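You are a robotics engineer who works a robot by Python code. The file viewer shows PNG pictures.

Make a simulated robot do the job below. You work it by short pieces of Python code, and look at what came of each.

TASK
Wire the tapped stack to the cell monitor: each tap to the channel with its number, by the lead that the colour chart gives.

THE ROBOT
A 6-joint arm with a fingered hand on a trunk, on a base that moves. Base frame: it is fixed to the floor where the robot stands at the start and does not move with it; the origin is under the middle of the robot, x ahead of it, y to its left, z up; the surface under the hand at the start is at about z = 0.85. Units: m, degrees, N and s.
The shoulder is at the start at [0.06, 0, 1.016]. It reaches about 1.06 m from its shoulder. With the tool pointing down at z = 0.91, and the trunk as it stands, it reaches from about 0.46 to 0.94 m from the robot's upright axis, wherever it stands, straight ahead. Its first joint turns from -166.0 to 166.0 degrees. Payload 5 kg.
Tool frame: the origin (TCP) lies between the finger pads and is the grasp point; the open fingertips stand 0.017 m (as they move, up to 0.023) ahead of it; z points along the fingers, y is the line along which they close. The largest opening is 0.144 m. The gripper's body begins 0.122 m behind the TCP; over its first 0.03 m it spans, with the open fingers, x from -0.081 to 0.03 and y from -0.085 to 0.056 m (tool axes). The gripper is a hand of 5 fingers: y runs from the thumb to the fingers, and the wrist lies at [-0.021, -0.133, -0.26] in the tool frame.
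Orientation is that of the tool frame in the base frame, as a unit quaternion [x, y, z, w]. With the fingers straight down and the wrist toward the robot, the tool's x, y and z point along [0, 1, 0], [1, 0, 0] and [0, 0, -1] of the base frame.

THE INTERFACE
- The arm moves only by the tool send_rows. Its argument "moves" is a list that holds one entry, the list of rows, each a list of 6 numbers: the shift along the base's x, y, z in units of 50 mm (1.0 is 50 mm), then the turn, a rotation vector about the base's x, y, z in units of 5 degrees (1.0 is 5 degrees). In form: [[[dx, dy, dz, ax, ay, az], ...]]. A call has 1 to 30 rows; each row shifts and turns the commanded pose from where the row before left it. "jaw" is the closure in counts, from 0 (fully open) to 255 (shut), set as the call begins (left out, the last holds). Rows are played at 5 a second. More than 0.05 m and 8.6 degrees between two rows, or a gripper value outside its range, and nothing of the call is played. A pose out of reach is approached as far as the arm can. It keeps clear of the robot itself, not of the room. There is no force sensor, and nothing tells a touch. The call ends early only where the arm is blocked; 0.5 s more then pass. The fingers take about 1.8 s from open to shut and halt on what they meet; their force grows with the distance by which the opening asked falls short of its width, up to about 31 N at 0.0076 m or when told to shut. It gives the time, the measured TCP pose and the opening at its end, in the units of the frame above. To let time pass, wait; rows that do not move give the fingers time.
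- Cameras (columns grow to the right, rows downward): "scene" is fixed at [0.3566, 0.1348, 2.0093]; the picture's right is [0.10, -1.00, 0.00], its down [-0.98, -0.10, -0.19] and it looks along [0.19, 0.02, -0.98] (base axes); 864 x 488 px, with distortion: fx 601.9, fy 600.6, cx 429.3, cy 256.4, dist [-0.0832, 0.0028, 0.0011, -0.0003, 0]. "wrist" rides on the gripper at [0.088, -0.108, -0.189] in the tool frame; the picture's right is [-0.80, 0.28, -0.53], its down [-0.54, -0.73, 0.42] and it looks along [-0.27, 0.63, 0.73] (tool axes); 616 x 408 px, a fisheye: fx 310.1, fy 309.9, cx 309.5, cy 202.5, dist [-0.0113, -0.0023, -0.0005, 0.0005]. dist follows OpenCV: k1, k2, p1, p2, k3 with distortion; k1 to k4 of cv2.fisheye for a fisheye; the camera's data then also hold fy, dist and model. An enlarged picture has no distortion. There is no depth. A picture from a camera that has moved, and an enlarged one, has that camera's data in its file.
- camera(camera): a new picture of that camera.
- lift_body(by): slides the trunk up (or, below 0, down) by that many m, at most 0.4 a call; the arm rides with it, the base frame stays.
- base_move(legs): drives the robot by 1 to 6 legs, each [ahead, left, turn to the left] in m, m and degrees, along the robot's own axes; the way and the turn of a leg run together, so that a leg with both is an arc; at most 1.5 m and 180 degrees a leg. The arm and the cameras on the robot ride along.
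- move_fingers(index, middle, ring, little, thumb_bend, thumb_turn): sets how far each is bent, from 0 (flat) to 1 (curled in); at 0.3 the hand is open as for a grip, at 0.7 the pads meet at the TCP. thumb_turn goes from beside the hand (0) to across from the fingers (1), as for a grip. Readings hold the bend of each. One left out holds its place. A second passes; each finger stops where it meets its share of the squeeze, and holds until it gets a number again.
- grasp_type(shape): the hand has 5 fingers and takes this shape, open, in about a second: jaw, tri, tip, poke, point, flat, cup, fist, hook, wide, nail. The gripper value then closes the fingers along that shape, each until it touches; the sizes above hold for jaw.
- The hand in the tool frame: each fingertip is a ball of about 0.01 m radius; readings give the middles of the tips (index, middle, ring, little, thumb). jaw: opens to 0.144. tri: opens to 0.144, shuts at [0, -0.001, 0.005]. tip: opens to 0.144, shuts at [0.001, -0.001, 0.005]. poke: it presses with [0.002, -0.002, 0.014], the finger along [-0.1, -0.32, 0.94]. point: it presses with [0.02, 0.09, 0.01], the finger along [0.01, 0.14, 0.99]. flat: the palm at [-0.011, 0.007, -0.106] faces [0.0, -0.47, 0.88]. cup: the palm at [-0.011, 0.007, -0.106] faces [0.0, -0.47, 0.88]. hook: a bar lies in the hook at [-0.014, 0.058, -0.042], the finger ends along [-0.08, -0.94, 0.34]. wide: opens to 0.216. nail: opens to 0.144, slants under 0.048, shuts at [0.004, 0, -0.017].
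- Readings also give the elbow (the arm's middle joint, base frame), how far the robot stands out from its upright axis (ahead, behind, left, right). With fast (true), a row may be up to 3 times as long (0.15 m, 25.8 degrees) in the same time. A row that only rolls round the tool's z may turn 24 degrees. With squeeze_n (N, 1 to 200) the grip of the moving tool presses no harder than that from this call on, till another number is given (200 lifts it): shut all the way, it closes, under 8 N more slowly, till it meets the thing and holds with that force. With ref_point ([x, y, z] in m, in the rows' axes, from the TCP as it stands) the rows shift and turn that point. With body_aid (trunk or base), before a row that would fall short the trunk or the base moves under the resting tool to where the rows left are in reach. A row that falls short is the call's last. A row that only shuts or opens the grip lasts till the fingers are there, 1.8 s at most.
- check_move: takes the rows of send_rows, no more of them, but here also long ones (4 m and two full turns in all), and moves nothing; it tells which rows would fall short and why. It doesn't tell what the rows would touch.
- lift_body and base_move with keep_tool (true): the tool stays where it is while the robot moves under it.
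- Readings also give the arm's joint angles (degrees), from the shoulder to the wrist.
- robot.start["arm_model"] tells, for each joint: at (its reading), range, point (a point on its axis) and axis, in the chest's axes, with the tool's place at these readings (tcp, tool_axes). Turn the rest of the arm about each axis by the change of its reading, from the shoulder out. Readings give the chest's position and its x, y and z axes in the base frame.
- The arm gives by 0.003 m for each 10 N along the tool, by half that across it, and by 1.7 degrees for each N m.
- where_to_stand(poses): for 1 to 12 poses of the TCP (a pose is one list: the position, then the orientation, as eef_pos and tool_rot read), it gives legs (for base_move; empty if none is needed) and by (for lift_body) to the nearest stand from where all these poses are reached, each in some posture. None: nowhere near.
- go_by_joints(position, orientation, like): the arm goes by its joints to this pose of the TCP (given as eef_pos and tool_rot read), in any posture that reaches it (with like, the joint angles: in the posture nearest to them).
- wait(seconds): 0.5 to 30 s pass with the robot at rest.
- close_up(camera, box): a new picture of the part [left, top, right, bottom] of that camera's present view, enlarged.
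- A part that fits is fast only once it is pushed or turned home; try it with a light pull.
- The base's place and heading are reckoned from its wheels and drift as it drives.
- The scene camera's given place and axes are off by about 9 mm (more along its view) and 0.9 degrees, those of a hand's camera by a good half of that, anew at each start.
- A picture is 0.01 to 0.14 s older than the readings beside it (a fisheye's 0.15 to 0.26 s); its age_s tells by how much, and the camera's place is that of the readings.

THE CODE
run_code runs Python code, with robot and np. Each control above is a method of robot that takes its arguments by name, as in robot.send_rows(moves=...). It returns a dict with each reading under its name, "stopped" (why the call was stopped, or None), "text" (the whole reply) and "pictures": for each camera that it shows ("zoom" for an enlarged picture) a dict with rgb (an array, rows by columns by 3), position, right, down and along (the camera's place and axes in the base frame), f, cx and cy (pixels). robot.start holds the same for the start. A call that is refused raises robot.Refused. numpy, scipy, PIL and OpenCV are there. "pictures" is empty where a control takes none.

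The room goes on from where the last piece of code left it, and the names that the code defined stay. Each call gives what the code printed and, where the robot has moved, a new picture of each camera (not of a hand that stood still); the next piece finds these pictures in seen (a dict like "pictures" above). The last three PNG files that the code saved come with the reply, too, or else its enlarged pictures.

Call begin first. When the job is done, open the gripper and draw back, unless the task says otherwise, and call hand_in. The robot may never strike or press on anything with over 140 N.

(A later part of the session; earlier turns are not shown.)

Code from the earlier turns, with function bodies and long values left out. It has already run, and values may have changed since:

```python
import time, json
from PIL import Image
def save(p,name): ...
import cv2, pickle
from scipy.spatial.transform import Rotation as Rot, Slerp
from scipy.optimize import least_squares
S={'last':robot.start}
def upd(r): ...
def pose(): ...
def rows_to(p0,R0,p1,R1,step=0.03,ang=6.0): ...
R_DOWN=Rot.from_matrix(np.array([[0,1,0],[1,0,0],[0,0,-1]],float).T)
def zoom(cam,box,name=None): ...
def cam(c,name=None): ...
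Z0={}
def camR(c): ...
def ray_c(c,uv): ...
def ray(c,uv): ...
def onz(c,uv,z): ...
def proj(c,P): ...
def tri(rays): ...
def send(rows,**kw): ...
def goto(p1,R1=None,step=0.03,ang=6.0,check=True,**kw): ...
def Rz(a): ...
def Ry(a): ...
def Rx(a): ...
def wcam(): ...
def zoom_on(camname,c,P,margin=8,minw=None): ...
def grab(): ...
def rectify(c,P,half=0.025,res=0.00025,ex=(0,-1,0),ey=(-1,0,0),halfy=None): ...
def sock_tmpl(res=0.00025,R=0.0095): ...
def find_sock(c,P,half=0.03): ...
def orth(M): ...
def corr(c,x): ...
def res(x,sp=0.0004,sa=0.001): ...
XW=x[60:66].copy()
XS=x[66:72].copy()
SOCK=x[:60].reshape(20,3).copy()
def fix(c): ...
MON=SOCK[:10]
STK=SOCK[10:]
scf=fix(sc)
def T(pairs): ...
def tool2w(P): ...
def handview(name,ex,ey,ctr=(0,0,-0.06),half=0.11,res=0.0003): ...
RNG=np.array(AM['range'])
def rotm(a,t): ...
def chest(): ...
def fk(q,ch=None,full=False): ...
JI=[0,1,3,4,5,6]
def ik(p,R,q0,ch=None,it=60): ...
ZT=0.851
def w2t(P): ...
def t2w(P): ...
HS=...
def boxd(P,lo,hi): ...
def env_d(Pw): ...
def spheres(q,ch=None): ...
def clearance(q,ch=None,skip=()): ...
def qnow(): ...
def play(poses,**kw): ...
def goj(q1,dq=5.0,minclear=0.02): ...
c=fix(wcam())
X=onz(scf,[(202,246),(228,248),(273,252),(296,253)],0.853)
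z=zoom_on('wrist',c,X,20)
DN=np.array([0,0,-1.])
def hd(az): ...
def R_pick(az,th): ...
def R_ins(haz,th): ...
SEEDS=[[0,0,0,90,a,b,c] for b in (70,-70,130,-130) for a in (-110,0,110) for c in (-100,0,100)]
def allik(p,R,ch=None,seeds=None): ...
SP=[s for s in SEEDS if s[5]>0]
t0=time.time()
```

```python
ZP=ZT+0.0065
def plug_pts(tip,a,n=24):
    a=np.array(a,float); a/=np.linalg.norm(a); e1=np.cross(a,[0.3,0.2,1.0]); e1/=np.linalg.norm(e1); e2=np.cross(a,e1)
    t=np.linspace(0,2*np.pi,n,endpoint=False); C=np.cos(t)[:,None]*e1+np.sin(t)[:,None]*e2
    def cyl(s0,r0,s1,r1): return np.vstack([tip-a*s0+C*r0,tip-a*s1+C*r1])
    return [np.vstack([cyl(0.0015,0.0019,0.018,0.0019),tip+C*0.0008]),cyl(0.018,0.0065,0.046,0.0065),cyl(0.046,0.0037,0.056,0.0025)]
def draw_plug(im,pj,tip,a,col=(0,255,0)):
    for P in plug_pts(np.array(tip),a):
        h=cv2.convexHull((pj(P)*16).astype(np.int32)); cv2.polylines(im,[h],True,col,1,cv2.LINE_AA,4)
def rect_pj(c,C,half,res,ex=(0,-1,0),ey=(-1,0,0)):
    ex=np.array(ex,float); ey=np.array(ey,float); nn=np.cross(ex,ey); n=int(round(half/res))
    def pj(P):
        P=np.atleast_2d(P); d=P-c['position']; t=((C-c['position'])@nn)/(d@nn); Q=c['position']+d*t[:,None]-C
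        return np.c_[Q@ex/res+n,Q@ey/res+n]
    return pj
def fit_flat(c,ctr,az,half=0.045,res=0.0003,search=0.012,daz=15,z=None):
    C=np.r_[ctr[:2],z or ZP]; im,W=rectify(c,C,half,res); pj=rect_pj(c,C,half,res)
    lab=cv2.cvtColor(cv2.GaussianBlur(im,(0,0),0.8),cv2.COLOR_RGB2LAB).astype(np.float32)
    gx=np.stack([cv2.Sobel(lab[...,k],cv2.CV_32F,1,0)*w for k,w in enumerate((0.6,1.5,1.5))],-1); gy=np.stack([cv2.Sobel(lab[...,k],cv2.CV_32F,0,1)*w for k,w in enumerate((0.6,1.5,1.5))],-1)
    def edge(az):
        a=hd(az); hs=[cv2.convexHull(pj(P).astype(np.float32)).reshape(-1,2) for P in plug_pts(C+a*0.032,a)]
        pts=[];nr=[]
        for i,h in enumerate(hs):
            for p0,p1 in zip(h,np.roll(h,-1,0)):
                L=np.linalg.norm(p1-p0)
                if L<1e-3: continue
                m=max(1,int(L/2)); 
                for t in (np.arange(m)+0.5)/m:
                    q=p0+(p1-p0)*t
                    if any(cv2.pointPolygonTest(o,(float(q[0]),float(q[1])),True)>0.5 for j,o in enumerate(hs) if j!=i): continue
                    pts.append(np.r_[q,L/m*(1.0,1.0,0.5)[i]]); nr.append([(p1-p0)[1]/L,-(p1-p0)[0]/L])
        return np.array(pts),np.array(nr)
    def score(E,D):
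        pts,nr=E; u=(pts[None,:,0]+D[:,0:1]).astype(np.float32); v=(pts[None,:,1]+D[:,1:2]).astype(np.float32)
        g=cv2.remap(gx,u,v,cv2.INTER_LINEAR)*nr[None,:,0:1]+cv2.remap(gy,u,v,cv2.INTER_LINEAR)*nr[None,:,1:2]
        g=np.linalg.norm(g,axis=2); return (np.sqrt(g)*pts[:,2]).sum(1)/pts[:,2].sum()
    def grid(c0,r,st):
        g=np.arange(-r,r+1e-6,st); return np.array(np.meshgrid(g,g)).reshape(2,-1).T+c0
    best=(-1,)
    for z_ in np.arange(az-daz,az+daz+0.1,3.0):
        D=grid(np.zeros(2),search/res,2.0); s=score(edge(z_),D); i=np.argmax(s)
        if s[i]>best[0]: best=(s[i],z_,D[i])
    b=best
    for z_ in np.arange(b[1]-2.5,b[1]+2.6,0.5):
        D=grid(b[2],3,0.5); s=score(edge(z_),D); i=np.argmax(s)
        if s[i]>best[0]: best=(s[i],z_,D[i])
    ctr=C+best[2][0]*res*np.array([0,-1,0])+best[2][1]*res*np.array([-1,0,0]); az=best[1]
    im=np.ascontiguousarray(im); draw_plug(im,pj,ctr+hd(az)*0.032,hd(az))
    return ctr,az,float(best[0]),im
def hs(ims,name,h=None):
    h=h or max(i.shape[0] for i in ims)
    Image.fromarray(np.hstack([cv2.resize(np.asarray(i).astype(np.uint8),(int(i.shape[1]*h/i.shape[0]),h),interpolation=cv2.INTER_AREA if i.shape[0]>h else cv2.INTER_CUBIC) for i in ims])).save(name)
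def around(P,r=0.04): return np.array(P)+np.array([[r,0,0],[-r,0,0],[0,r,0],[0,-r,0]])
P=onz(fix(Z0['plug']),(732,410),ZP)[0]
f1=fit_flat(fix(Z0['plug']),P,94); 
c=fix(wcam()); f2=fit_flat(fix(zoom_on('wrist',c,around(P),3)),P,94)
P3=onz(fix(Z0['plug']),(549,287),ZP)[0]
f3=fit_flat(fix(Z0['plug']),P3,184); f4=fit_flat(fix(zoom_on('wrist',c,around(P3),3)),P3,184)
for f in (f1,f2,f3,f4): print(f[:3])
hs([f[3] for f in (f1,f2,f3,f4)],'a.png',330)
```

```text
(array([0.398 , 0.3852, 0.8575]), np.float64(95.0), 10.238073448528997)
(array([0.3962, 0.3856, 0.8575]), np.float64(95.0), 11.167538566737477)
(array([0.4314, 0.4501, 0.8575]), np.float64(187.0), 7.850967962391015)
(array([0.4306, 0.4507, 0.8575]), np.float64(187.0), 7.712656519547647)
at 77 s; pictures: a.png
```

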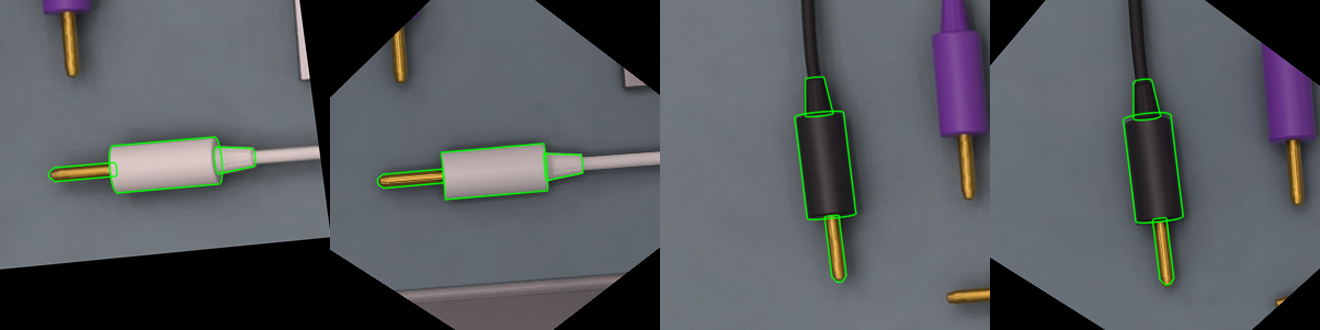

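```python
def cart_path(q0,p1,R1,ch=None,step=0.025,ang=5.0):
    ch=ch or chest(); p0,R0=fk(q0,ch); R0=Rot.from_matrix(R0); p1=np.array(p1,float)
    rv=(R1*R0.inv()).as_rotvec(); n=int(max(1,np.ceil(np.linalg.norm(p1-p0)/step),np.ceil(np.degrees(np.linalg.norm(rv))/ang)))
    qs=[]; q=np.array(q0,float)
    for k in range(1,n+1):
        q2,ok=ik(p0+(p1-p0)*k/n,Rot.from_rotvec(rv*k/n)*R0,q,ch,30)
        if not ok or np.abs(q2-q).max()>25: return None
        q=q2; qs.append(q)
    return qs
def mixed_path(q0,q1,ch=None,lift=0.0,dq=5.0):
    # orientation from joint interpolation, TCP on a straight line (plus an arch)
    ch=ch or chest(); p0,_=fk(q0,ch); p1,_=fk(q1,ch); n=int(max(2,np.ceil(np.abs(q1-q0).max()/dq),np.ceil(np.linalg.norm(p1-p0)/0.025))); qs=[]
    for k in range(1,n+1):
        t=k/n; q=q0+(q1-q0)*t; pt=p0+(p1-p0)*t+np.array([0,0,lift*np.sin(np.pi*t)])
        for _ in range(30):
            pp,RR,pts,axs=fk(q,ch,True); e=pt-pp
            if np.linalg.norm(e)<2e-4: break
            J=np.cross(axs[[0,1,3]],pp-pts[[0,1,3]]).T; d=np.linalg.solve(J.T@J+1e-4*np.eye(3),J.T@e); m=np.abs(d).max()
            q[[0,1,3]]+=np.degrees(d*min(1,0.3/max(m,1e-9))); q=np.clip(q,RNG[:,0]+[1,1,0,1,0,0,0],RNG[:,1]-[1,1,0,1,0,0,0])
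        else: return None
        qs.append(q)
    return qs
def path_info(qs,ch=None,skip=()):
    if qs is None: return None
    Q=np.array(qs); cl=min((clearance(q,ch,skip) for q in qs),key=lambda c:c[0])
    mar=np.minimum(Q-RNG[:,0],RNG[:,1]-Q)[:,JI].min()
    return dict(n=len(qs),clear=cl,margin=round(float(mar),1),q6=round(float(np.abs(Q[:,5]).min()),1),end=np.round(Q[-1][JI]).astype(int).tolist())
def run_path(qs,p1=None,R1=None,**kw):
    ps=[]; pc,Rc=pose(); pf,Rf=fk(qnow()); off=pc-pf
    for q in qs:
        p,R=fk(q); ps.append((p+off,Rot.from_matrix(R)))
    if p1 is not None: ps[-1]=(np.array(p1,float),R1)
    return play(ps,**kw)
def move(p1,R1=None,minclear=0.015,skip=(),lift=0.0,dry=False,q1=None,**kw):
    if R1 is None: R1=pose()[1]
    q0=qnow(); cands=[]
    def good(i): return i and i['clear'][0]>=minclear and i['margin']>=1 and i['q6']>=min(12,abs(q0[5])-1)
    qs=cart_path(q0,p1,R1) if (q1 is None and lift==0) else None; i=path_info(qs,skip=skip); cands.append(i)
    if not good(i):
        best=None
        for qq in ([q1] if q1 is not None else allik(p1,R1)):
            if qq[5]*q0[5]<0: continue
            qs_=mixed_path(q0,qq,lift=lift); i_=path_info(qs_,skip=skip); cands.append(i_)
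            if good(i_) and (best is None or i_['n']<best[1]['n']): best=(qs_,i_)
        if best is None: raise RuntimeError(f'no path {cands}')
        qs,i=best
    if dry: return i
    return run_path(qs,p1,R1,**kw)
TIPC=np.array([0.001,-0.001,0.005])
def pick_pose(ctr,az,th,back=0.003,hz=0.0115):
    R=R_pick(az,th); G=np.r_[np.array(ctr[:2])-hd(az)[:2]*back,ZT+hz]
    return G-R.apply(TIPC),R
def show_ik(p,R,dzs=(-0.15,-0.08,0,0.08),skip=(0,5,1,6)):
    for dz in dzs:
        cp,cR=chest(); ch=(np.r_[cp[:2],1.016+dz],cR)
        print(dz,[(np.round(q[JI]).astype(int).tolist(),clearance(q,ch,skip=skip)) for q in allik(p,R,ch,SP) if q[5]>0])
pw,Rw=pick_pose([0.397,0.3855],95,55)
show_ik(pw,Rw)
for h in (120,150,180,210): print(h); show_ik(MON[9]+[0,0,0.025],R_ins(h,55),dzs=(-0.15,-0.08,0))
```

```text
-0.15 [([-42, -21, 137, -4, 17, 45], (-0.0144, 'mon', 12))]
-0.08 [([-42, -14, 142, -1, 3, 49], (-0.0144, 'mon', 12)), ([-42, -14, 142, 2, 3, 45], (-0.0145, 'mon', 12))]
0 []
0.08 []
120
-0.15 [([-57, 8, 105, -91, 79, 15], (0.0359, 'mon', 2))]
-0.08 [([-57, 12, 110, -94, 75, 26], (0.0359, 'mon', 2))]
0 [([-57, 19, 113, -98, 72, 39], (0.036, 'mon', 2))]
150
-0.15 [([-50, -10, 124, -87, 40, 17], (0.0386, 'mon', 2))]
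-0.08 [([-50, -5, 130, -103, 38, 36], (0.0386, 'mon', 2))]
0 [([-50, 4, 134, -122, 42, 58], (0.0385, 'mon', 2))]
180
-0.15 [([-31, -18, 131, 64, 13, -142], (0.0338, 'mon', 2))]
-0.08 [([-31, -13, 137, 121, 14, 159], (0.0337, 'mon', 2))]
0 [([-31, -3, 142, 147, 27, 125], (0.0337, 'mon', 2))]
210
-0.15 []
-0.08 [([-13, -3, 128, 65, 60, 162], (0.031, 'mon', 2))]
0 [([-13, 5, 132, 76, 59, 146], (0.031, 'mon', 2))]
at 77 s; pictures: none, as the robot has not moved
```

```python
def hand_clear(p,R,skip=(0,5,1,6)):
    H=p+R.apply(HS[:,:3]); D=env_d(H); best=(9,)
    for k,v in D.items():
        v=v-HS[:,3]
        for s in skip: v[s]=9
        i=int(np.argmin(v))
        if v[i]<best[0]: best=(round(float(v[i]),4),k,i)
    return best
for th in (50,55,60,65,70):
    print(th,[(az,hand_clear(*pick_pose([0.397,0.3855],az,th))) for az in (95,80,70,60)])
Pr=onz(scf,(527,341.5),ZP)[0]; f=fit_flat(fix(zoom_on('scene',scf,around(Pr),3,144)),Pr,-86); print(f[:3],w2t(f[0]))
for th in (50,55,60,65,70):
    print(th,[(az,hand_clear(*pick_pose(f[0],az,th))) for az in (-85,-70,-55)])
def show_ik2(p,R,bases,skip=(0,5,1,6)):
    for b in bases:
        ch=(np.array([b[0],b[1],1.016+b[2]]),np.eye(3))
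        print('  ',b,[(np.round(q[JI]).astype(int).tolist(),clearance(q,ch,skip=skip)) for q in allik(p,R,ch,SP) if q[5]>0])
B=[(-0.1,0,-0.15),(-0.1,0,0),(-0.1,0.2,-0.15),(-0.1,0.2,0),(-0.1,0.35,-0.15),(-0.1,0.35,0)]
print('white L'); show_ik2(*pick_pose([0.397,0.3855],70,55),B)
print('white R'); show_ik2(*pick_pose(f[0],-70,55),B)
for h in (120,150,210):
    print('m9',h); show_ik2(MON[9]+[0,0,0.025],R_ins(h,55),B)
print('s9'); show_ik2(STK[9]+[0,0,0.025],R_ins(120,55),B)
```

```text
50 [(95, (-0.0145, 'mon', 12)), (80, (-0.0004, 'mon', 10)), (70, (0.0033, 'mon', 2)), (60, (-0.0004, 'mon', 2))]
55 [(95, (-0.0144, 'mon', 12)), (80, (0.0012, 'mon', 10)), (70, (0.0063, 'mon', 10)), (60, (0.0029, 'mon', 2))]
60 [(95, (-0.0141, 'mon', 12)), (80, (0.0027, 'mon', 12)), (70, (0.007, 'mon', 10)), (60, (0.0065, 'mon', 2))]
65 [(95, (-0.0091, 'mon', 12)), (80, (0.0023, 'mon', 12)), (70, (0.0086, 'mon', 10)), (60, (0.0099, 'mon', 2))]
70 [(95, (-0.0036, 'mon', 12)), (80, (0.0033, 'mon', 12)), (70, (0.011, 'mon', 10)), (60, (0.0133, 'mon', 2))]
(array([ 0.4357, -0.0376,  0.8575]), np.float64(-85.0), 9.273553602403346) [ 0.4315 -0.0714  0.8575]
50 [(-85, (0.0124, 'mon', 15)), (-70, (0.0179, 'table', 14)), (-55, (0.0163, 'mon', 7))]
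55 [(-85, (0.0124, 'mon', 15)), (-70, (0.0252, 'table', 14)), (-55, (0.0213, 'mon', 7))]
60 [(-85, (0.0124, 'mon', 15)), (-70, (0.0311, 'mon', 7)), (-55, (0.0263, 'mon', 7))]
65 [(-85, (0.0141, 'mon', 15)), (-70, (0.0341, 'mon', 13)), (-55, (0.0314, 'mon', 7))]
70 [(-85, (0.0174, 'mon', 15)), (-70, (0.0356, 'mon', 13)), (-55, (0.0362, 'mon', 7))]
white L
   (-0.1, 0, -0.15) [([-47, -8, 126, -61, 32, 111], (0.0063, 'mon', 10))]
   (-0.1, 0, 0) [([-47, 7, 134, -112, 26, 170], (0.0063, 'mon', 10))]
   (-0.1, 0.2, -0.15) [([-15, -27, 141, 1, 20, 38], (0.0064, 'mon', 10))]
   (-0.1, 0.2, 0) []
   (-0.1, 0.35, -0.15) [([18, -27, 141, 42, 39, -32], (0.0064, 'mon', 10))]
   (-0.1, 0.35, 0) []
white R
   (-0.1, 0, -0.15) [([-18, 22, 89, -83, 138, 138], (0.0252, 'table', 14))]
   (-0.1, 0, 0) [([-18, 33, 96, -66, 113, 162], (0.0252, 'table', 14))]
   (-0.1, 0.2, -0.15) [([3, 18, 94, -81, 117, 136], (0.0251, 'table', 14))]
   (-0.1, 0.2, 0) [([3, 29, 102, -72, 98, 158], (0.0252, 'table', 14))]
   (-0.1, 0.35, -0.15) [([18, 23, 88, -80, 105, 131], (0.0252, 'table', 14))]
   (-0.1, 0.35, 0) [([18, 33, 96, -76, 89, 151], (0.0252, 'table', 14))]
m9 120
   (-0.1, 0, -0.15) [([-49, 18, 92, -89, 71, 12], (0.0359, 'mon', 2))]
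   (-0.1, 0, 0) [([-49, 28, 101, -98, 65, 35], (0.0359, 'mon', 2))]
   (-0.1, 0.2, -0.15) [([-30, -2, 116, -89, 50, 17], (0.036, 'mon', 2))]
   (-0.1, 0.2, 0) [([-30, 11, 126, -113, 49, 50], (0.0359, 'mon', 2))]
   (-0.1, 0.35, -0.15) [([-9, -10, 125, -84, 28, 15], (0.036, 'mon', 2))]
   (-0.1, 0.35, 0) [([-9, 4, 134, -134, 34, 66], (0.0359, 'mon', 2))]
m9 150
   (-0.1, 0, -0.15) [([-41, 2, 112, -84, 29, 14], (0.0386, 'mon', 2))]
   (-0.1, 0, 0) [([-41, 14, 121, -128, 33, 60], (0.0385, 'mon', 2))]
   (-0.1, 0.2, -0.15) [([-15, -13, 128, -30, 4, -38], (0.0385, 'mon', 2))]
   (-0.1, 0.2, 0) []
   (-0.1, 0.35, -0.15) [([11, -14, 128, 70, 25, -160], (0.0385, 'mon', 2))]
   (-0.1, 0.35, 0) [([11, 0, 138, 123, 32, 138], (0.0385, 'mon', 2))]
m9 210
   (-0.1, 0, -0.15) []
   (-0.1, 0, 0) [([-10, 19, 115, 70, 61, 152], (0.0309, 'mon', 2))]
   (-0.1, 0.2, -0.15) [([14, 8, 105, 39, 91, 157], (0.031, 'mon', 2))]
   (-0.1, 0.2, 0) [([14, 19, 113, 48, 82, 141], (0.0311, 'mon', 2))]
   (-0.1, 0.35, -0.15) [([29, 17, 94, 25, 111, 143], (0.031, 'mon', 2))]
   (-0.1, 0.35, 0) [([29, 27, 102, 31, 98, 133], (0.031, 'mon', 2))]
s9
   (-0.1, 0, -0.15) [([-16, 25, 71, -63, 45, -17], (0.0311, 'stack', 2))]
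   (-0.1, 0, 0) [([-16, 29, 86, -87, 35, 17], (0.0311, 'stack', 2))]
   (-0.1, 0.2, -0.15) [([4, 21, 77, -39, 28, -38], (0.031, 'stack', 2))]
   (-0.1, 0.2, 0) [([4, 26, 91, -87, 14, 19], (0.031, 'stack', 2))]
   (-0.1, 0.35, -0.15) [([18, 26, 69, -5, 26, -75], (0.031, 'stack', 2))]
   (-0.1, 0.35, 0) [([18, 30, 84, 8, 4, -78], (0.031, 'stack', 2))]
at 77 s; pictures: 128_zoom.png
```

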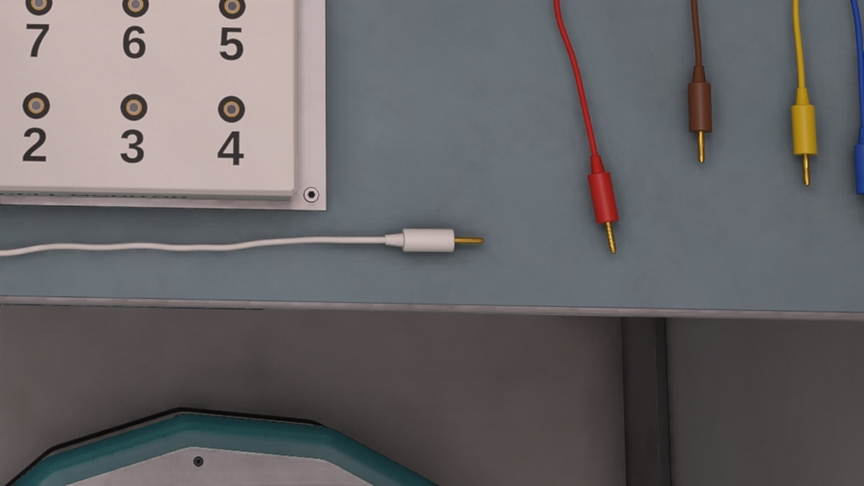

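```python
DR={'R':Rot.identity(),'t':np.zeros(3)}
def upd(r):
    if r.get('eef_pos') is not None:
        S['raw']=r; r=dict(r); R,t=DR['R'],DR['t']
        r['eef_pos']=R.apply(r['eef_pos'])+t; r['tool_rot']=(R*Rot.from_quat(r['tool_rot'])).as_quat()
        r['chest position']=R.apply(r['chest position'])+t; r['chest axes']=R.apply(np.array(r['chest axes'],float))
        S['last']=r
    return r
S['raw']=S['last']
def rawrows(rows):
    A=np.array(rows,float); Ri=DR['R'].inv(); return np.c_[Ri.apply(A[:,:3]),Ri.apply(A[:,3:])].tolist()
def send(rows,**kw):
    r=upd(robot.send_rows(moves=[rawrows(rows)],**kw))
    if r['stopped']: print('STOPPED',r['stopped'])
    return r
def reach(rows): return robot.check_move(moves=[rawrows(rows)])['text']
def play(poses,step=0.045,ang=8.0,**kw):
    p0,R0=pose(); rows=[]
    for p1,R1 in poses:
        rows+=rows_to(p0,R0,p1,R1,step,ang); p0,R0=np.array(p1),R1
    for i in range(0,len(rows),30):
        ch=rows[i:i+30]; t=reach(ch)
        if not t.startswith('every row is in reach'): raise RuntimeError(t)
        r=send(ch,**kw)
        if r['stopped']: raise RuntimeError(r['text'])
    return r
def goto(p1,R1=None,step=0.03,ang=6.0,**kw):
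    return play([(np.array(p1,float),R1 if R1 is not None else pose()[1])],step,ang,**kw)
def fix(c):
    if c['position'][2]>1.9: return corr(c,XS)
    d=corr(c,XW); R,t=DR['R'],DR['t']; d['position']=R.apply(d['position'])+t
    for k in ('right','down','along'): d[k]=R.apply(d[k])
    return d
def rest(s=0.5): return upd(robot.wait(seconds=s))
def moved_cam(c,x,ctr):
    R=Rot.from_rotvec(x[3:6]); d=dict(c); d['position']=R.apply(c['position']-ctr)+ctr+x[:3]
    for k in ('right','down','along'): d[k]=R.apply(c[k])
    return d
def visible(c,P,m=10):
    uv=proj(c,P); H,W=c['rgb'].shape[:2]
    return (uv[:,0]>m)&(uv[:,0]<W-m)&(uv[:,1]>m)&(uv[:,1]<H-m)&((np.atleast_2d(P)-c['position'])@c['along']>0.05)
def sock_obs(half=0.022,thr=0.9,groups=None):
    c=fix(wcam()); obs=[]
    for g in (groups or [range(10),range(10,20)]):
        g=np.array([k for k in g if visible(c,SOCK[k])[0]])
        if not len(g): continue
        z=fix(zoom_on('wrist',c,SOCK[g],15,103))
        for k in g:
            if not visible(z,SOCK[k])[0]: continue
            uv,s,Q=find_sock(z,SOCK[k],half)
            if s>thr: obs.append((z,k,uv,Q))
    return obs
def localise(apply=True,half=0.03):
    obs=sock_obs(half); ctr=pose()[0]
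    def f(x): return np.r_[np.concatenate([(proj(moved_cam(z,x,ctr),SOCK[k])[0]-uv)/0.4 for z,k,uv,Q in obs]),x[2]/0.001,x[3:5]/0.001]
    s=least_squares(f,np.zeros(6),x_scale=0.001,loss='soft_l1'); x=s.x
    print('localise n',len(obs),'shift mm',np.round(x[:3]*1000,1),'deg',np.round(np.degrees(x[3:]),2),'rms',round(float(np.sqrt(np.mean(s.fun**2))),2))
    if apply and len(obs)>=4:
        R=Rot.from_rotvec([0,0,x[5]]); DR['t']=R.apply(DR['t']-ctr)+ctr+np.r_[x[:2],0]; DR['R']=R*DR['R']; upd(S['raw'])
    return x
move([0.5,0.1,1.13],Rz(-10)*R_DOWN); rest(); localise(False)
r=upd(robot.base_move(legs=[[-0.1,0.15,0]])); print(r['text'])
move([0.52,0.12,1.12],Rz(-10)*R_DOWN); rest(); localise(); localise(False)
```

```text
localise n 20 shift mm [ 1.2  1.  -0.1] deg [-0.01 -0.    0.07] rms 0.07
t: 82.2
eef_pos: [0.401, 0.2506, 1.1321]
tool_rot: [0.766, 0.643, 0.003, 0.001]
gripper_width: 0.015
shape: tip
bend: [0.66, 0.93, 0.95, 0.96, 0.66, 1.0]
fingertips: [[0.0015, 0.0179, 0.006], [-0.0124, -0.005, -0.067], [-0.0348, -0.0104, -0.0788], [-0.0518, -0.0108, -0.0878], [0.0, -0.0186, 0.0043]]
joint angles: [-18.1, -21.1, 0.0, 112.2, -38.0, 66.5, 16.4]
elbow: [-0.1246, 0.1254, 1.3595]
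trunk travel left (down, up): [-0.425, 0.165]
robot x, y, heading: [-0.0981, 0.1512, -0.1]
stands out: [0.559, 0.319, 0.319, 0.319]
chest position: [-0.1006, 0.1514, 1.0168]
chest axes: [[1.0, 0.0023, -0.0002], [-0.0023, 1.0, -0.0006], [0.0002, 0.0006, 1.0]]
localise n 20 shift mm [ 0.2 -1.   0.9] deg [0.   0.02 0.05] rms 0.2
localise n 20 shift mm [0.  0.  0.9] deg [0.   0.02 0.  ] rms 0.2
at 85 s; pictures: scene, wrist, 141_zoom.png, 143_zoom.png, 144_zoom.png
```

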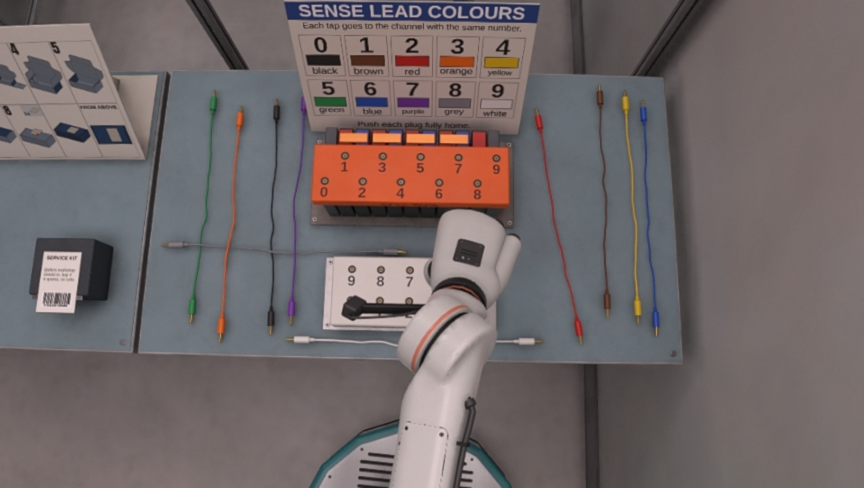

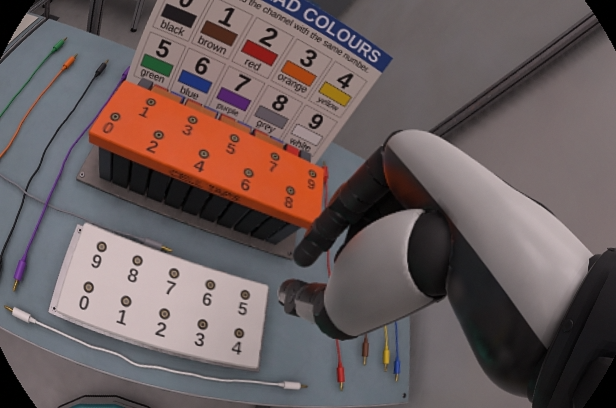

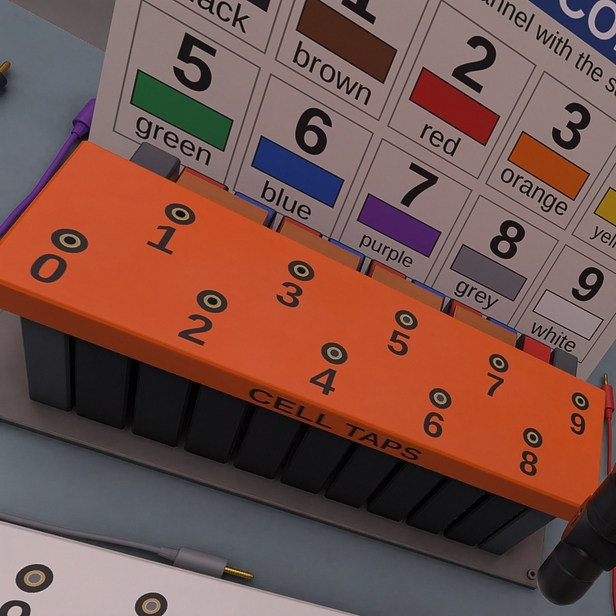

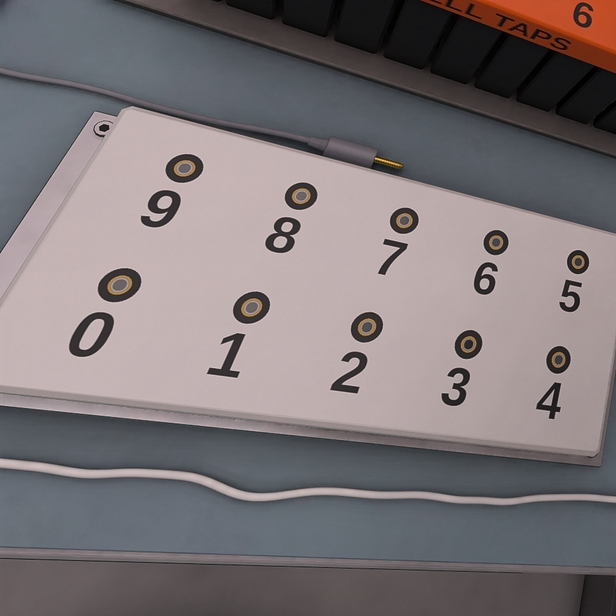

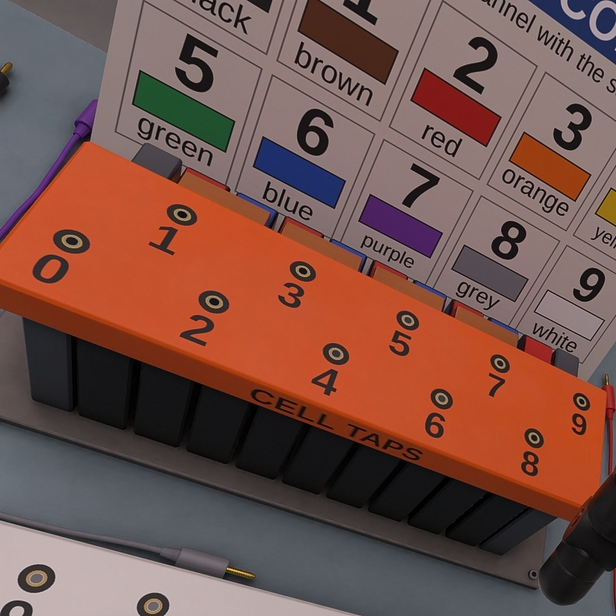

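```python
def blank(): Image.fromarray(np.zeros((8,8,3),np.uint8)).save('z.png')
def tips(): 
    f=np.array(S['last']['fingertips']); return f[0],f[4]
r=send([[0]*6],jaw=200); print(tips(),r['gripper_width'])
PC=np.array([0.4357,-0.0376,ZP]); AZ=-85; THETA=52
p1,R1=pick_pose(PC,AZ,THETA)
show_ik2(p1,R1,[(-0.1,0.15,0),(-0.1,0.15,0.08)])
print(move(p1+[0,0,0.15],R1,dry=True))
move(p1+[0,0,0.15],R1)
print(move(p1+[0,0,0.035],R1,dry=True))
move(p1+[0,0,0.035],R1); rest()
print(pose()[0],qnow())
c=fix(wcam()); z=fix(zoom_on('wrist',c,around(PC),3)); f=fit_flat(z,PC,AZ); print(f[:3])
localise(False)
hs([z['rgb'],f[3]],'a.png',400)
```

```text
(array([-0.0008,  0.0249,  0.0055]), array([ 0.0001, -0.0258,  0.0045])) 0.0312
   (-0.1, 0.15, 0) [([-1, 37, 91, -70, 115, 161], (0.0124, 'mon', 15))]
   (-0.1, 0.15, 0.08) [([-1, 44, 91, -66, 105, 170], (0.0123, 'mon', 15))]
{'n': 34, 'clear': (0.1257, 'mon', 5), 'margin': 26.1, 'q6': 52.3, 'end': [-1, 27, 84, -87, 138, 137]}
{'n': 5, 'clear': (0.0234, 'mon', 15), 'margin': 15.2, 'q6': 119.2, 'end': [-1, 34, 90, -73, 119, 157]}
[ 0.4348 -0.0312  0.9018] [ -0.5  33.6   0.   90.2 -73.3 119.4 156.7]
(array([ 0.4357, -0.0377,  0.8575]), np.float64(-85.0), 6.918534867578832)
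localise n 2 shift mm [0.8 0.3 0.3] deg [ 0.   -0.    0.05] rms 0.16
at 96 s; pictures: scene, wrist, a.png
```

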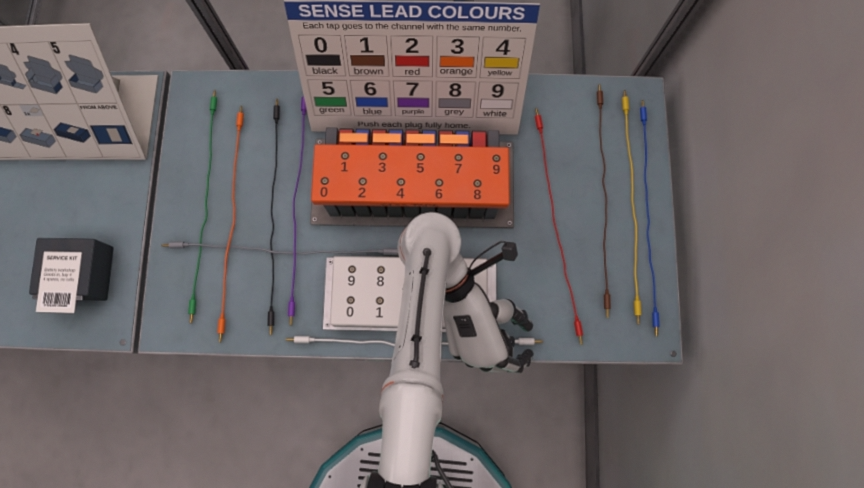

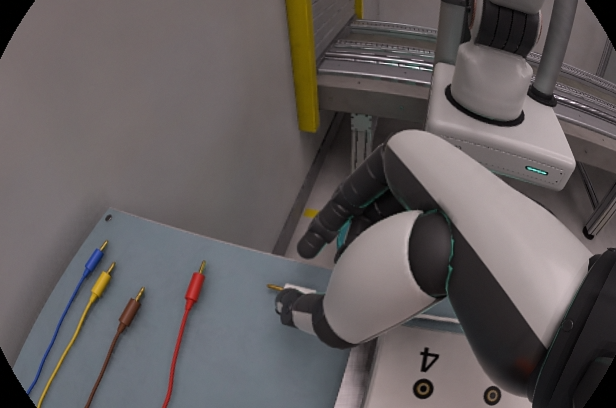

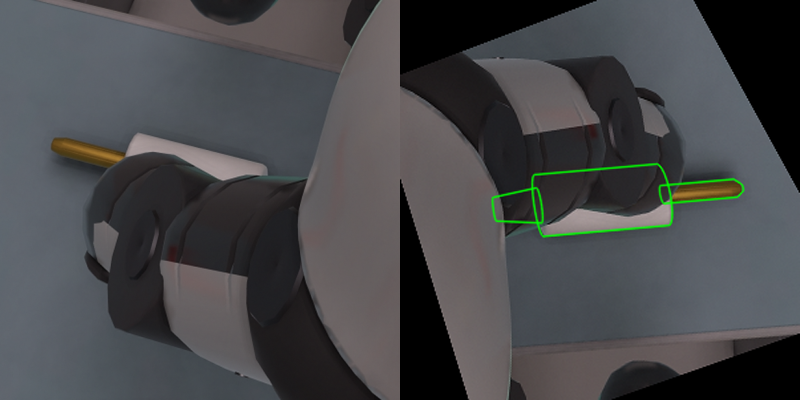

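```python
print(onz(c,[(590,236),(312,213)],0.0), onz(c,[(350,112),(600,152)],0.75))
ims=[]
for dz in (0.012,0.004,0.002,0.0,-0.002):
    goto(p1+[0,0,dz],R1); r=rest(); p,R=pose(); ti,tt=tips()
    print(dz,(p-p1)*1000,'idx',tool2w(ti),'thumb',tool2w(tt),ti,tt)
    if dz in (0.004,0,-0.002): ims.append(zoom('wrist',[245,215,348,318])['rgb'])
hs(ims,'a.png',400)
```

```text
[[-0.6243  1.1621  0.    ]
 [-0.307  -0.3769  0.    ]] [[-0.0341 -0.1283  0.75  ]
 [-0.1621  0.5449  0.75  ]]
0.012 [-2.2068 -1.1091 11.0756] idx [ 0.4073 -0.0368  0.8721] thumb [ 0.4578 -0.0326  0.8734] [-0.0008  0.0249  0.0055] [ 0.0001 -0.0258  0.0045]
0.004 [ 1.5923 -0.0059  3.7756] idx [ 0.4111 -0.0357  0.8648] thumb [ 0.4616 -0.0315  0.8661] [-0.0008  0.0249  0.0055] [ 0.0001 -0.0258  0.0045]
0.002 [-0.5076 -0.1077  2.6756] idx [ 0.4091 -0.0359  0.8635] thumb [ 0.4596 -0.0315  0.8652] [-0.0008  0.0249  0.0055] [ 0.0001 -0.0258  0.0045]
0.0 [-1.5076 -0.1085  2.7756] idx [ 0.4084 -0.0365  0.8648] thumb [ 0.4588 -0.0315  0.8658] [0.0003 0.0246 0.005 ] [ 0.0005 -0.026   0.004 ]
-0.002 [ 0.6927 -0.5066  0.8756] idx [ 0.409  -0.0366  0.8621] thumb [ 0.4609 -0.0318  0.8648] [-0.0004  0.0262  0.0054] [ 0.0009 -0.026   0.0032]
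at 101 s; pictures: scene, wrist, a.png
```

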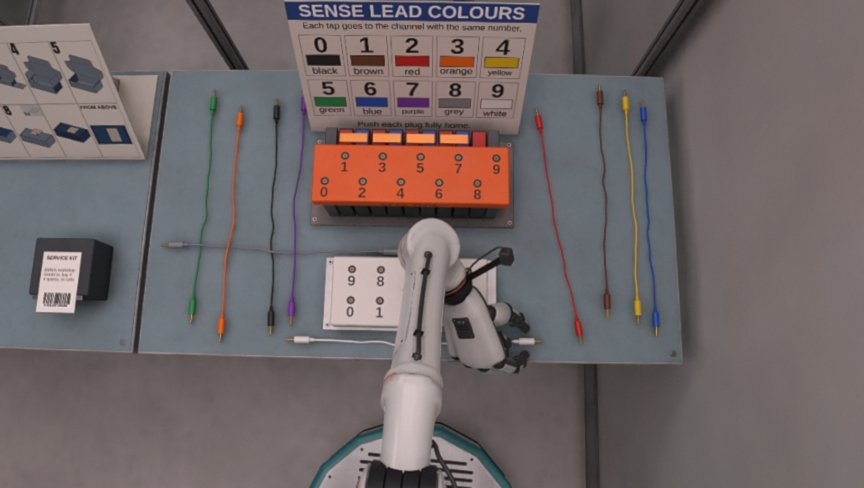

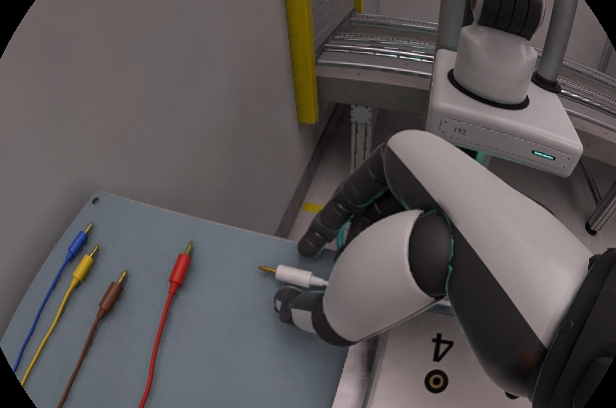

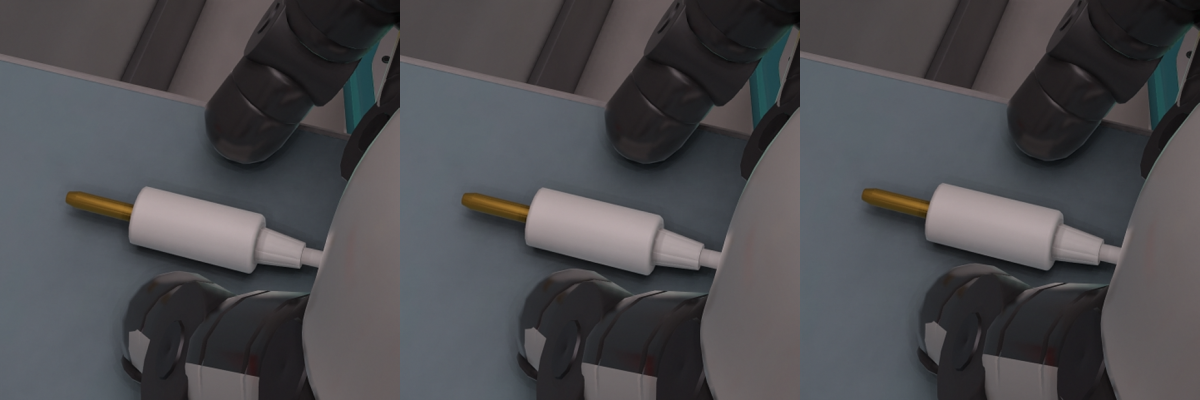

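```python
def rel(d=(0,0,0),rv=(0,0,0),n=1,**kw):
    row=list(map(float,np.r_[np.array(d,float)/n/0.05,np.array(rv,float)/n/5])); return send([row]*n,**kw)
GB=[245,215,348,318]
def gz(): return fix(zoom('wrist',GB))
ims=[]
rel((0,0,0.002))
r=rel(jaw=255,squeeze_n=6); r=rest(); print(r['gripper_width'],tips(),r['bend']); ims.append(gz()['rgb'])
r=rel((0,0,0.016),n=2); r=rest(); print(r['gripper_width'],tips()); ims.append(gz()['rgb'])
hs(ims,'a.png',500)
```

```text
0.0043 (array([0.0007, 0.0134, 0.0065]), array([ 0.0023, -0.0176,  0.0053])) [0.67, 0.93, 0.95, 0.96, 0.69, 1.0]
0.0003 (array([0.0021, 0.0063, 0.0058]), array([-0.0002, -0.0101,  0.0051]))
at 105 s; pictures: scene, wrist, a.png
```

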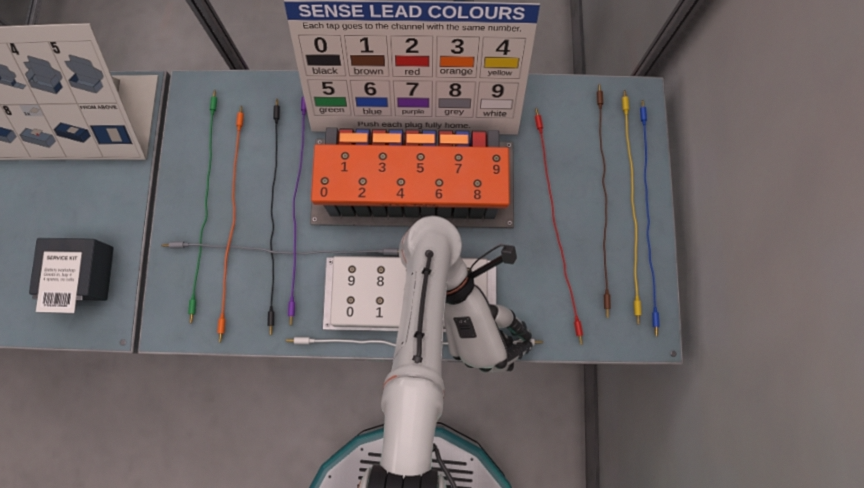

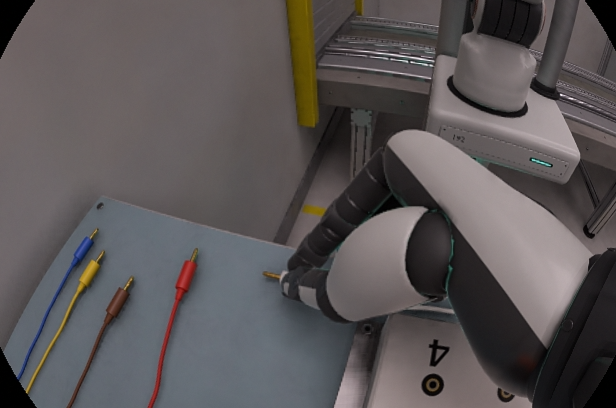

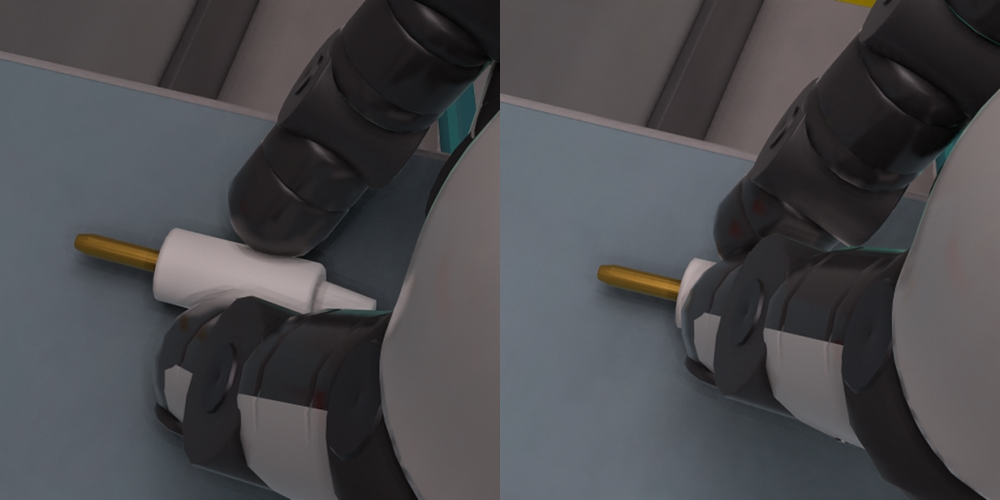

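```python
ims=[]
r=rel(jaw=215); rest(); print(r['gripper_width'],tips())
c=fix(wcam()); z=fix(zoom_on('wrist',c,around(PC),3)); f=fit_flat(z,PC,AZ); print(f[:3],pose()[0]-p1)
rel((0,0,-0.017),n=3); rest(); ims.append(gz()['rgb']); print(pose()[0]-p1)
r=rel(jaw=255,squeeze_n=8)
for k in range(4):
    r=rest(); print(r['t'],r['gripper_width'],tips(),pose()[0]-p1)
ims.append(gz()['rgb'])
hs(ims,'a.png',500)
```

```text
0.0218 (array([0.0013, 0.0215, 0.0058]), array([-0.0004, -0.0226,  0.0046]))
(array([ 0.4335, -0.0403,  0.8575]), np.float64(-83.5), 8.591185405967439) [-0.0002 -0.0006  0.0136]
[ 0.0032 -0.0006  0.0015]
109.5 0.0001 (array([0.0009, 0.0161, 0.0078]), array([ 0.0005, -0.0119,  0.0048])) [0.0009 0.0022 0.0023]
110.0 0.0013 (array([0.0017, 0.015 , 0.0068]), array([ 0.0008, -0.0111,  0.0037])) [ 0.0011 -0.0001  0.0012]
110.5 0.0013 (array([0.0017, 0.015 , 0.0068]), array([ 0.0008, -0.0111,  0.0037])) [ 0.0012 -0.0001  0.0012]
111.0 0.0013 (array([0.0017, 0.015 , 0.0068]), array([ 0.0008, -0.0111,  0.0037])) [ 0.0012 -0.0001  0.0012]
at 111 s; pictures: scene, wrist, a.png
```

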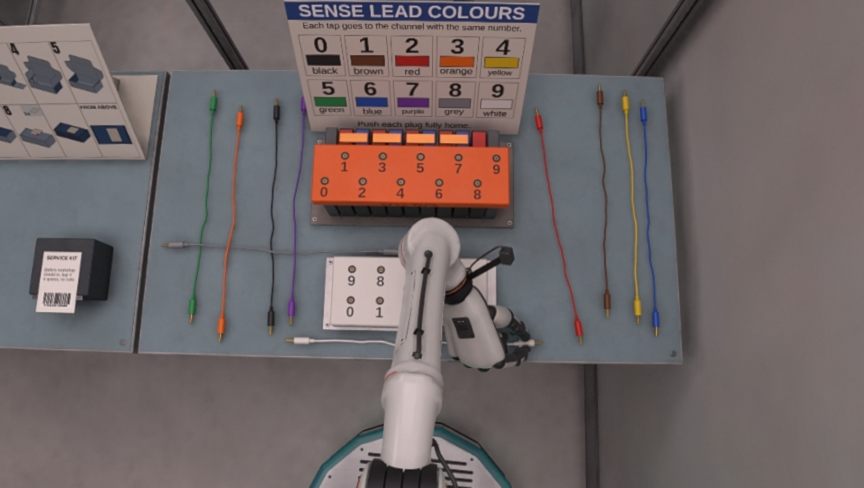

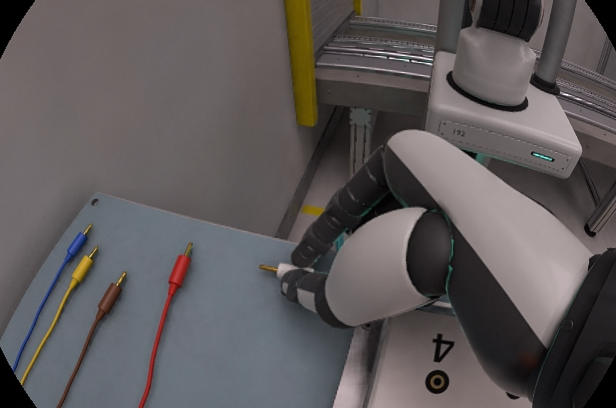

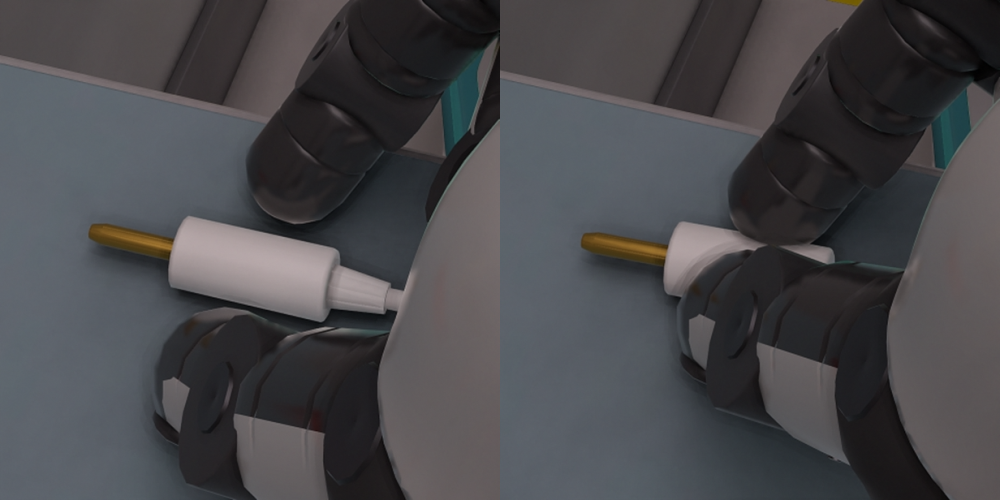

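```python
ims=[]
for k in range(3):
    r=rel((0,0,0.003)); r=rest(); print(r['gripper_width'],tips(),pose()[0]-p1); ims.append(gz()['rgb'])
hs(ims,'a.png',400)
```

```text
0.0013 (array([0.0019, 0.0148, 0.007 ]), array([ 0.0008, -0.0111,  0.0037])) [ 0.001  -0.0003  0.0014]
0.0013 (array([0.    , 0.0145, 0.0069]), array([ 0.0008, -0.0111,  0.0037])) [ 0.0007 -0.0002  0.0023]
0.0031 (array([0.0018, 0.0125, 0.0066]), array([ 0.0011, -0.013 ,  0.0043])) [0.0019 0.0012 0.0041]
at 114 s; pictures: scene, wrist, a.png
```

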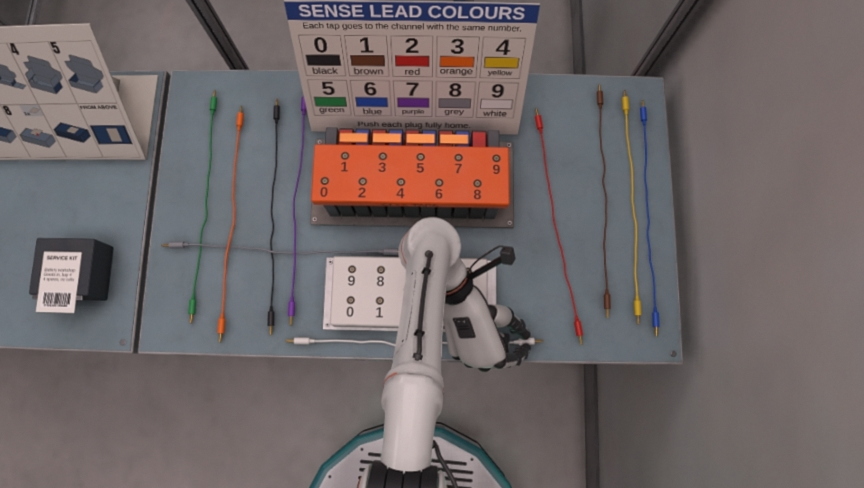

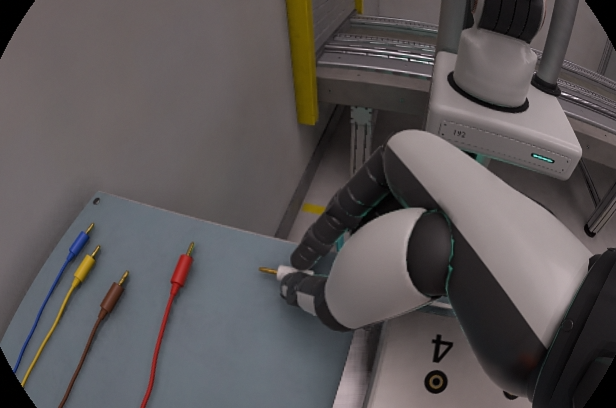

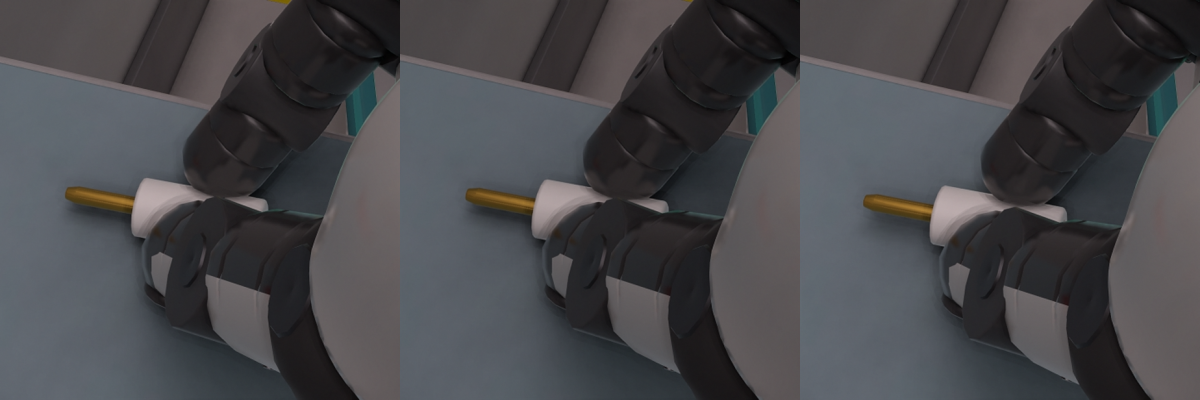

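```python
ims=[]
for k in range(3):
    r=rel((0,0,0.004)); r=rest(); print(r['gripper_width'],tips(),pose()[0]-p1); ims.append(gz()['rgb'])
hs(ims,'a.png',400)
```

```text
0.0031 (array([0.0018, 0.0125, 0.0066]), array([ 0.0011, -0.013 ,  0.0043])) [0.0014 0.0007 0.0081]
0.0031 (array([0.0018, 0.0125, 0.0066]), array([ 0.0011, -0.013 ,  0.0043])) [ 0.0026 -0.0007  0.0115]
0.0031 (array([0.0018, 0.0125, 0.0066]), array([ 0.0011, -0.013 ,  0.0043])) [ 0.0018 -0.0007  0.0168]
at 117 s; pictures: scene, wrist, a.png
```

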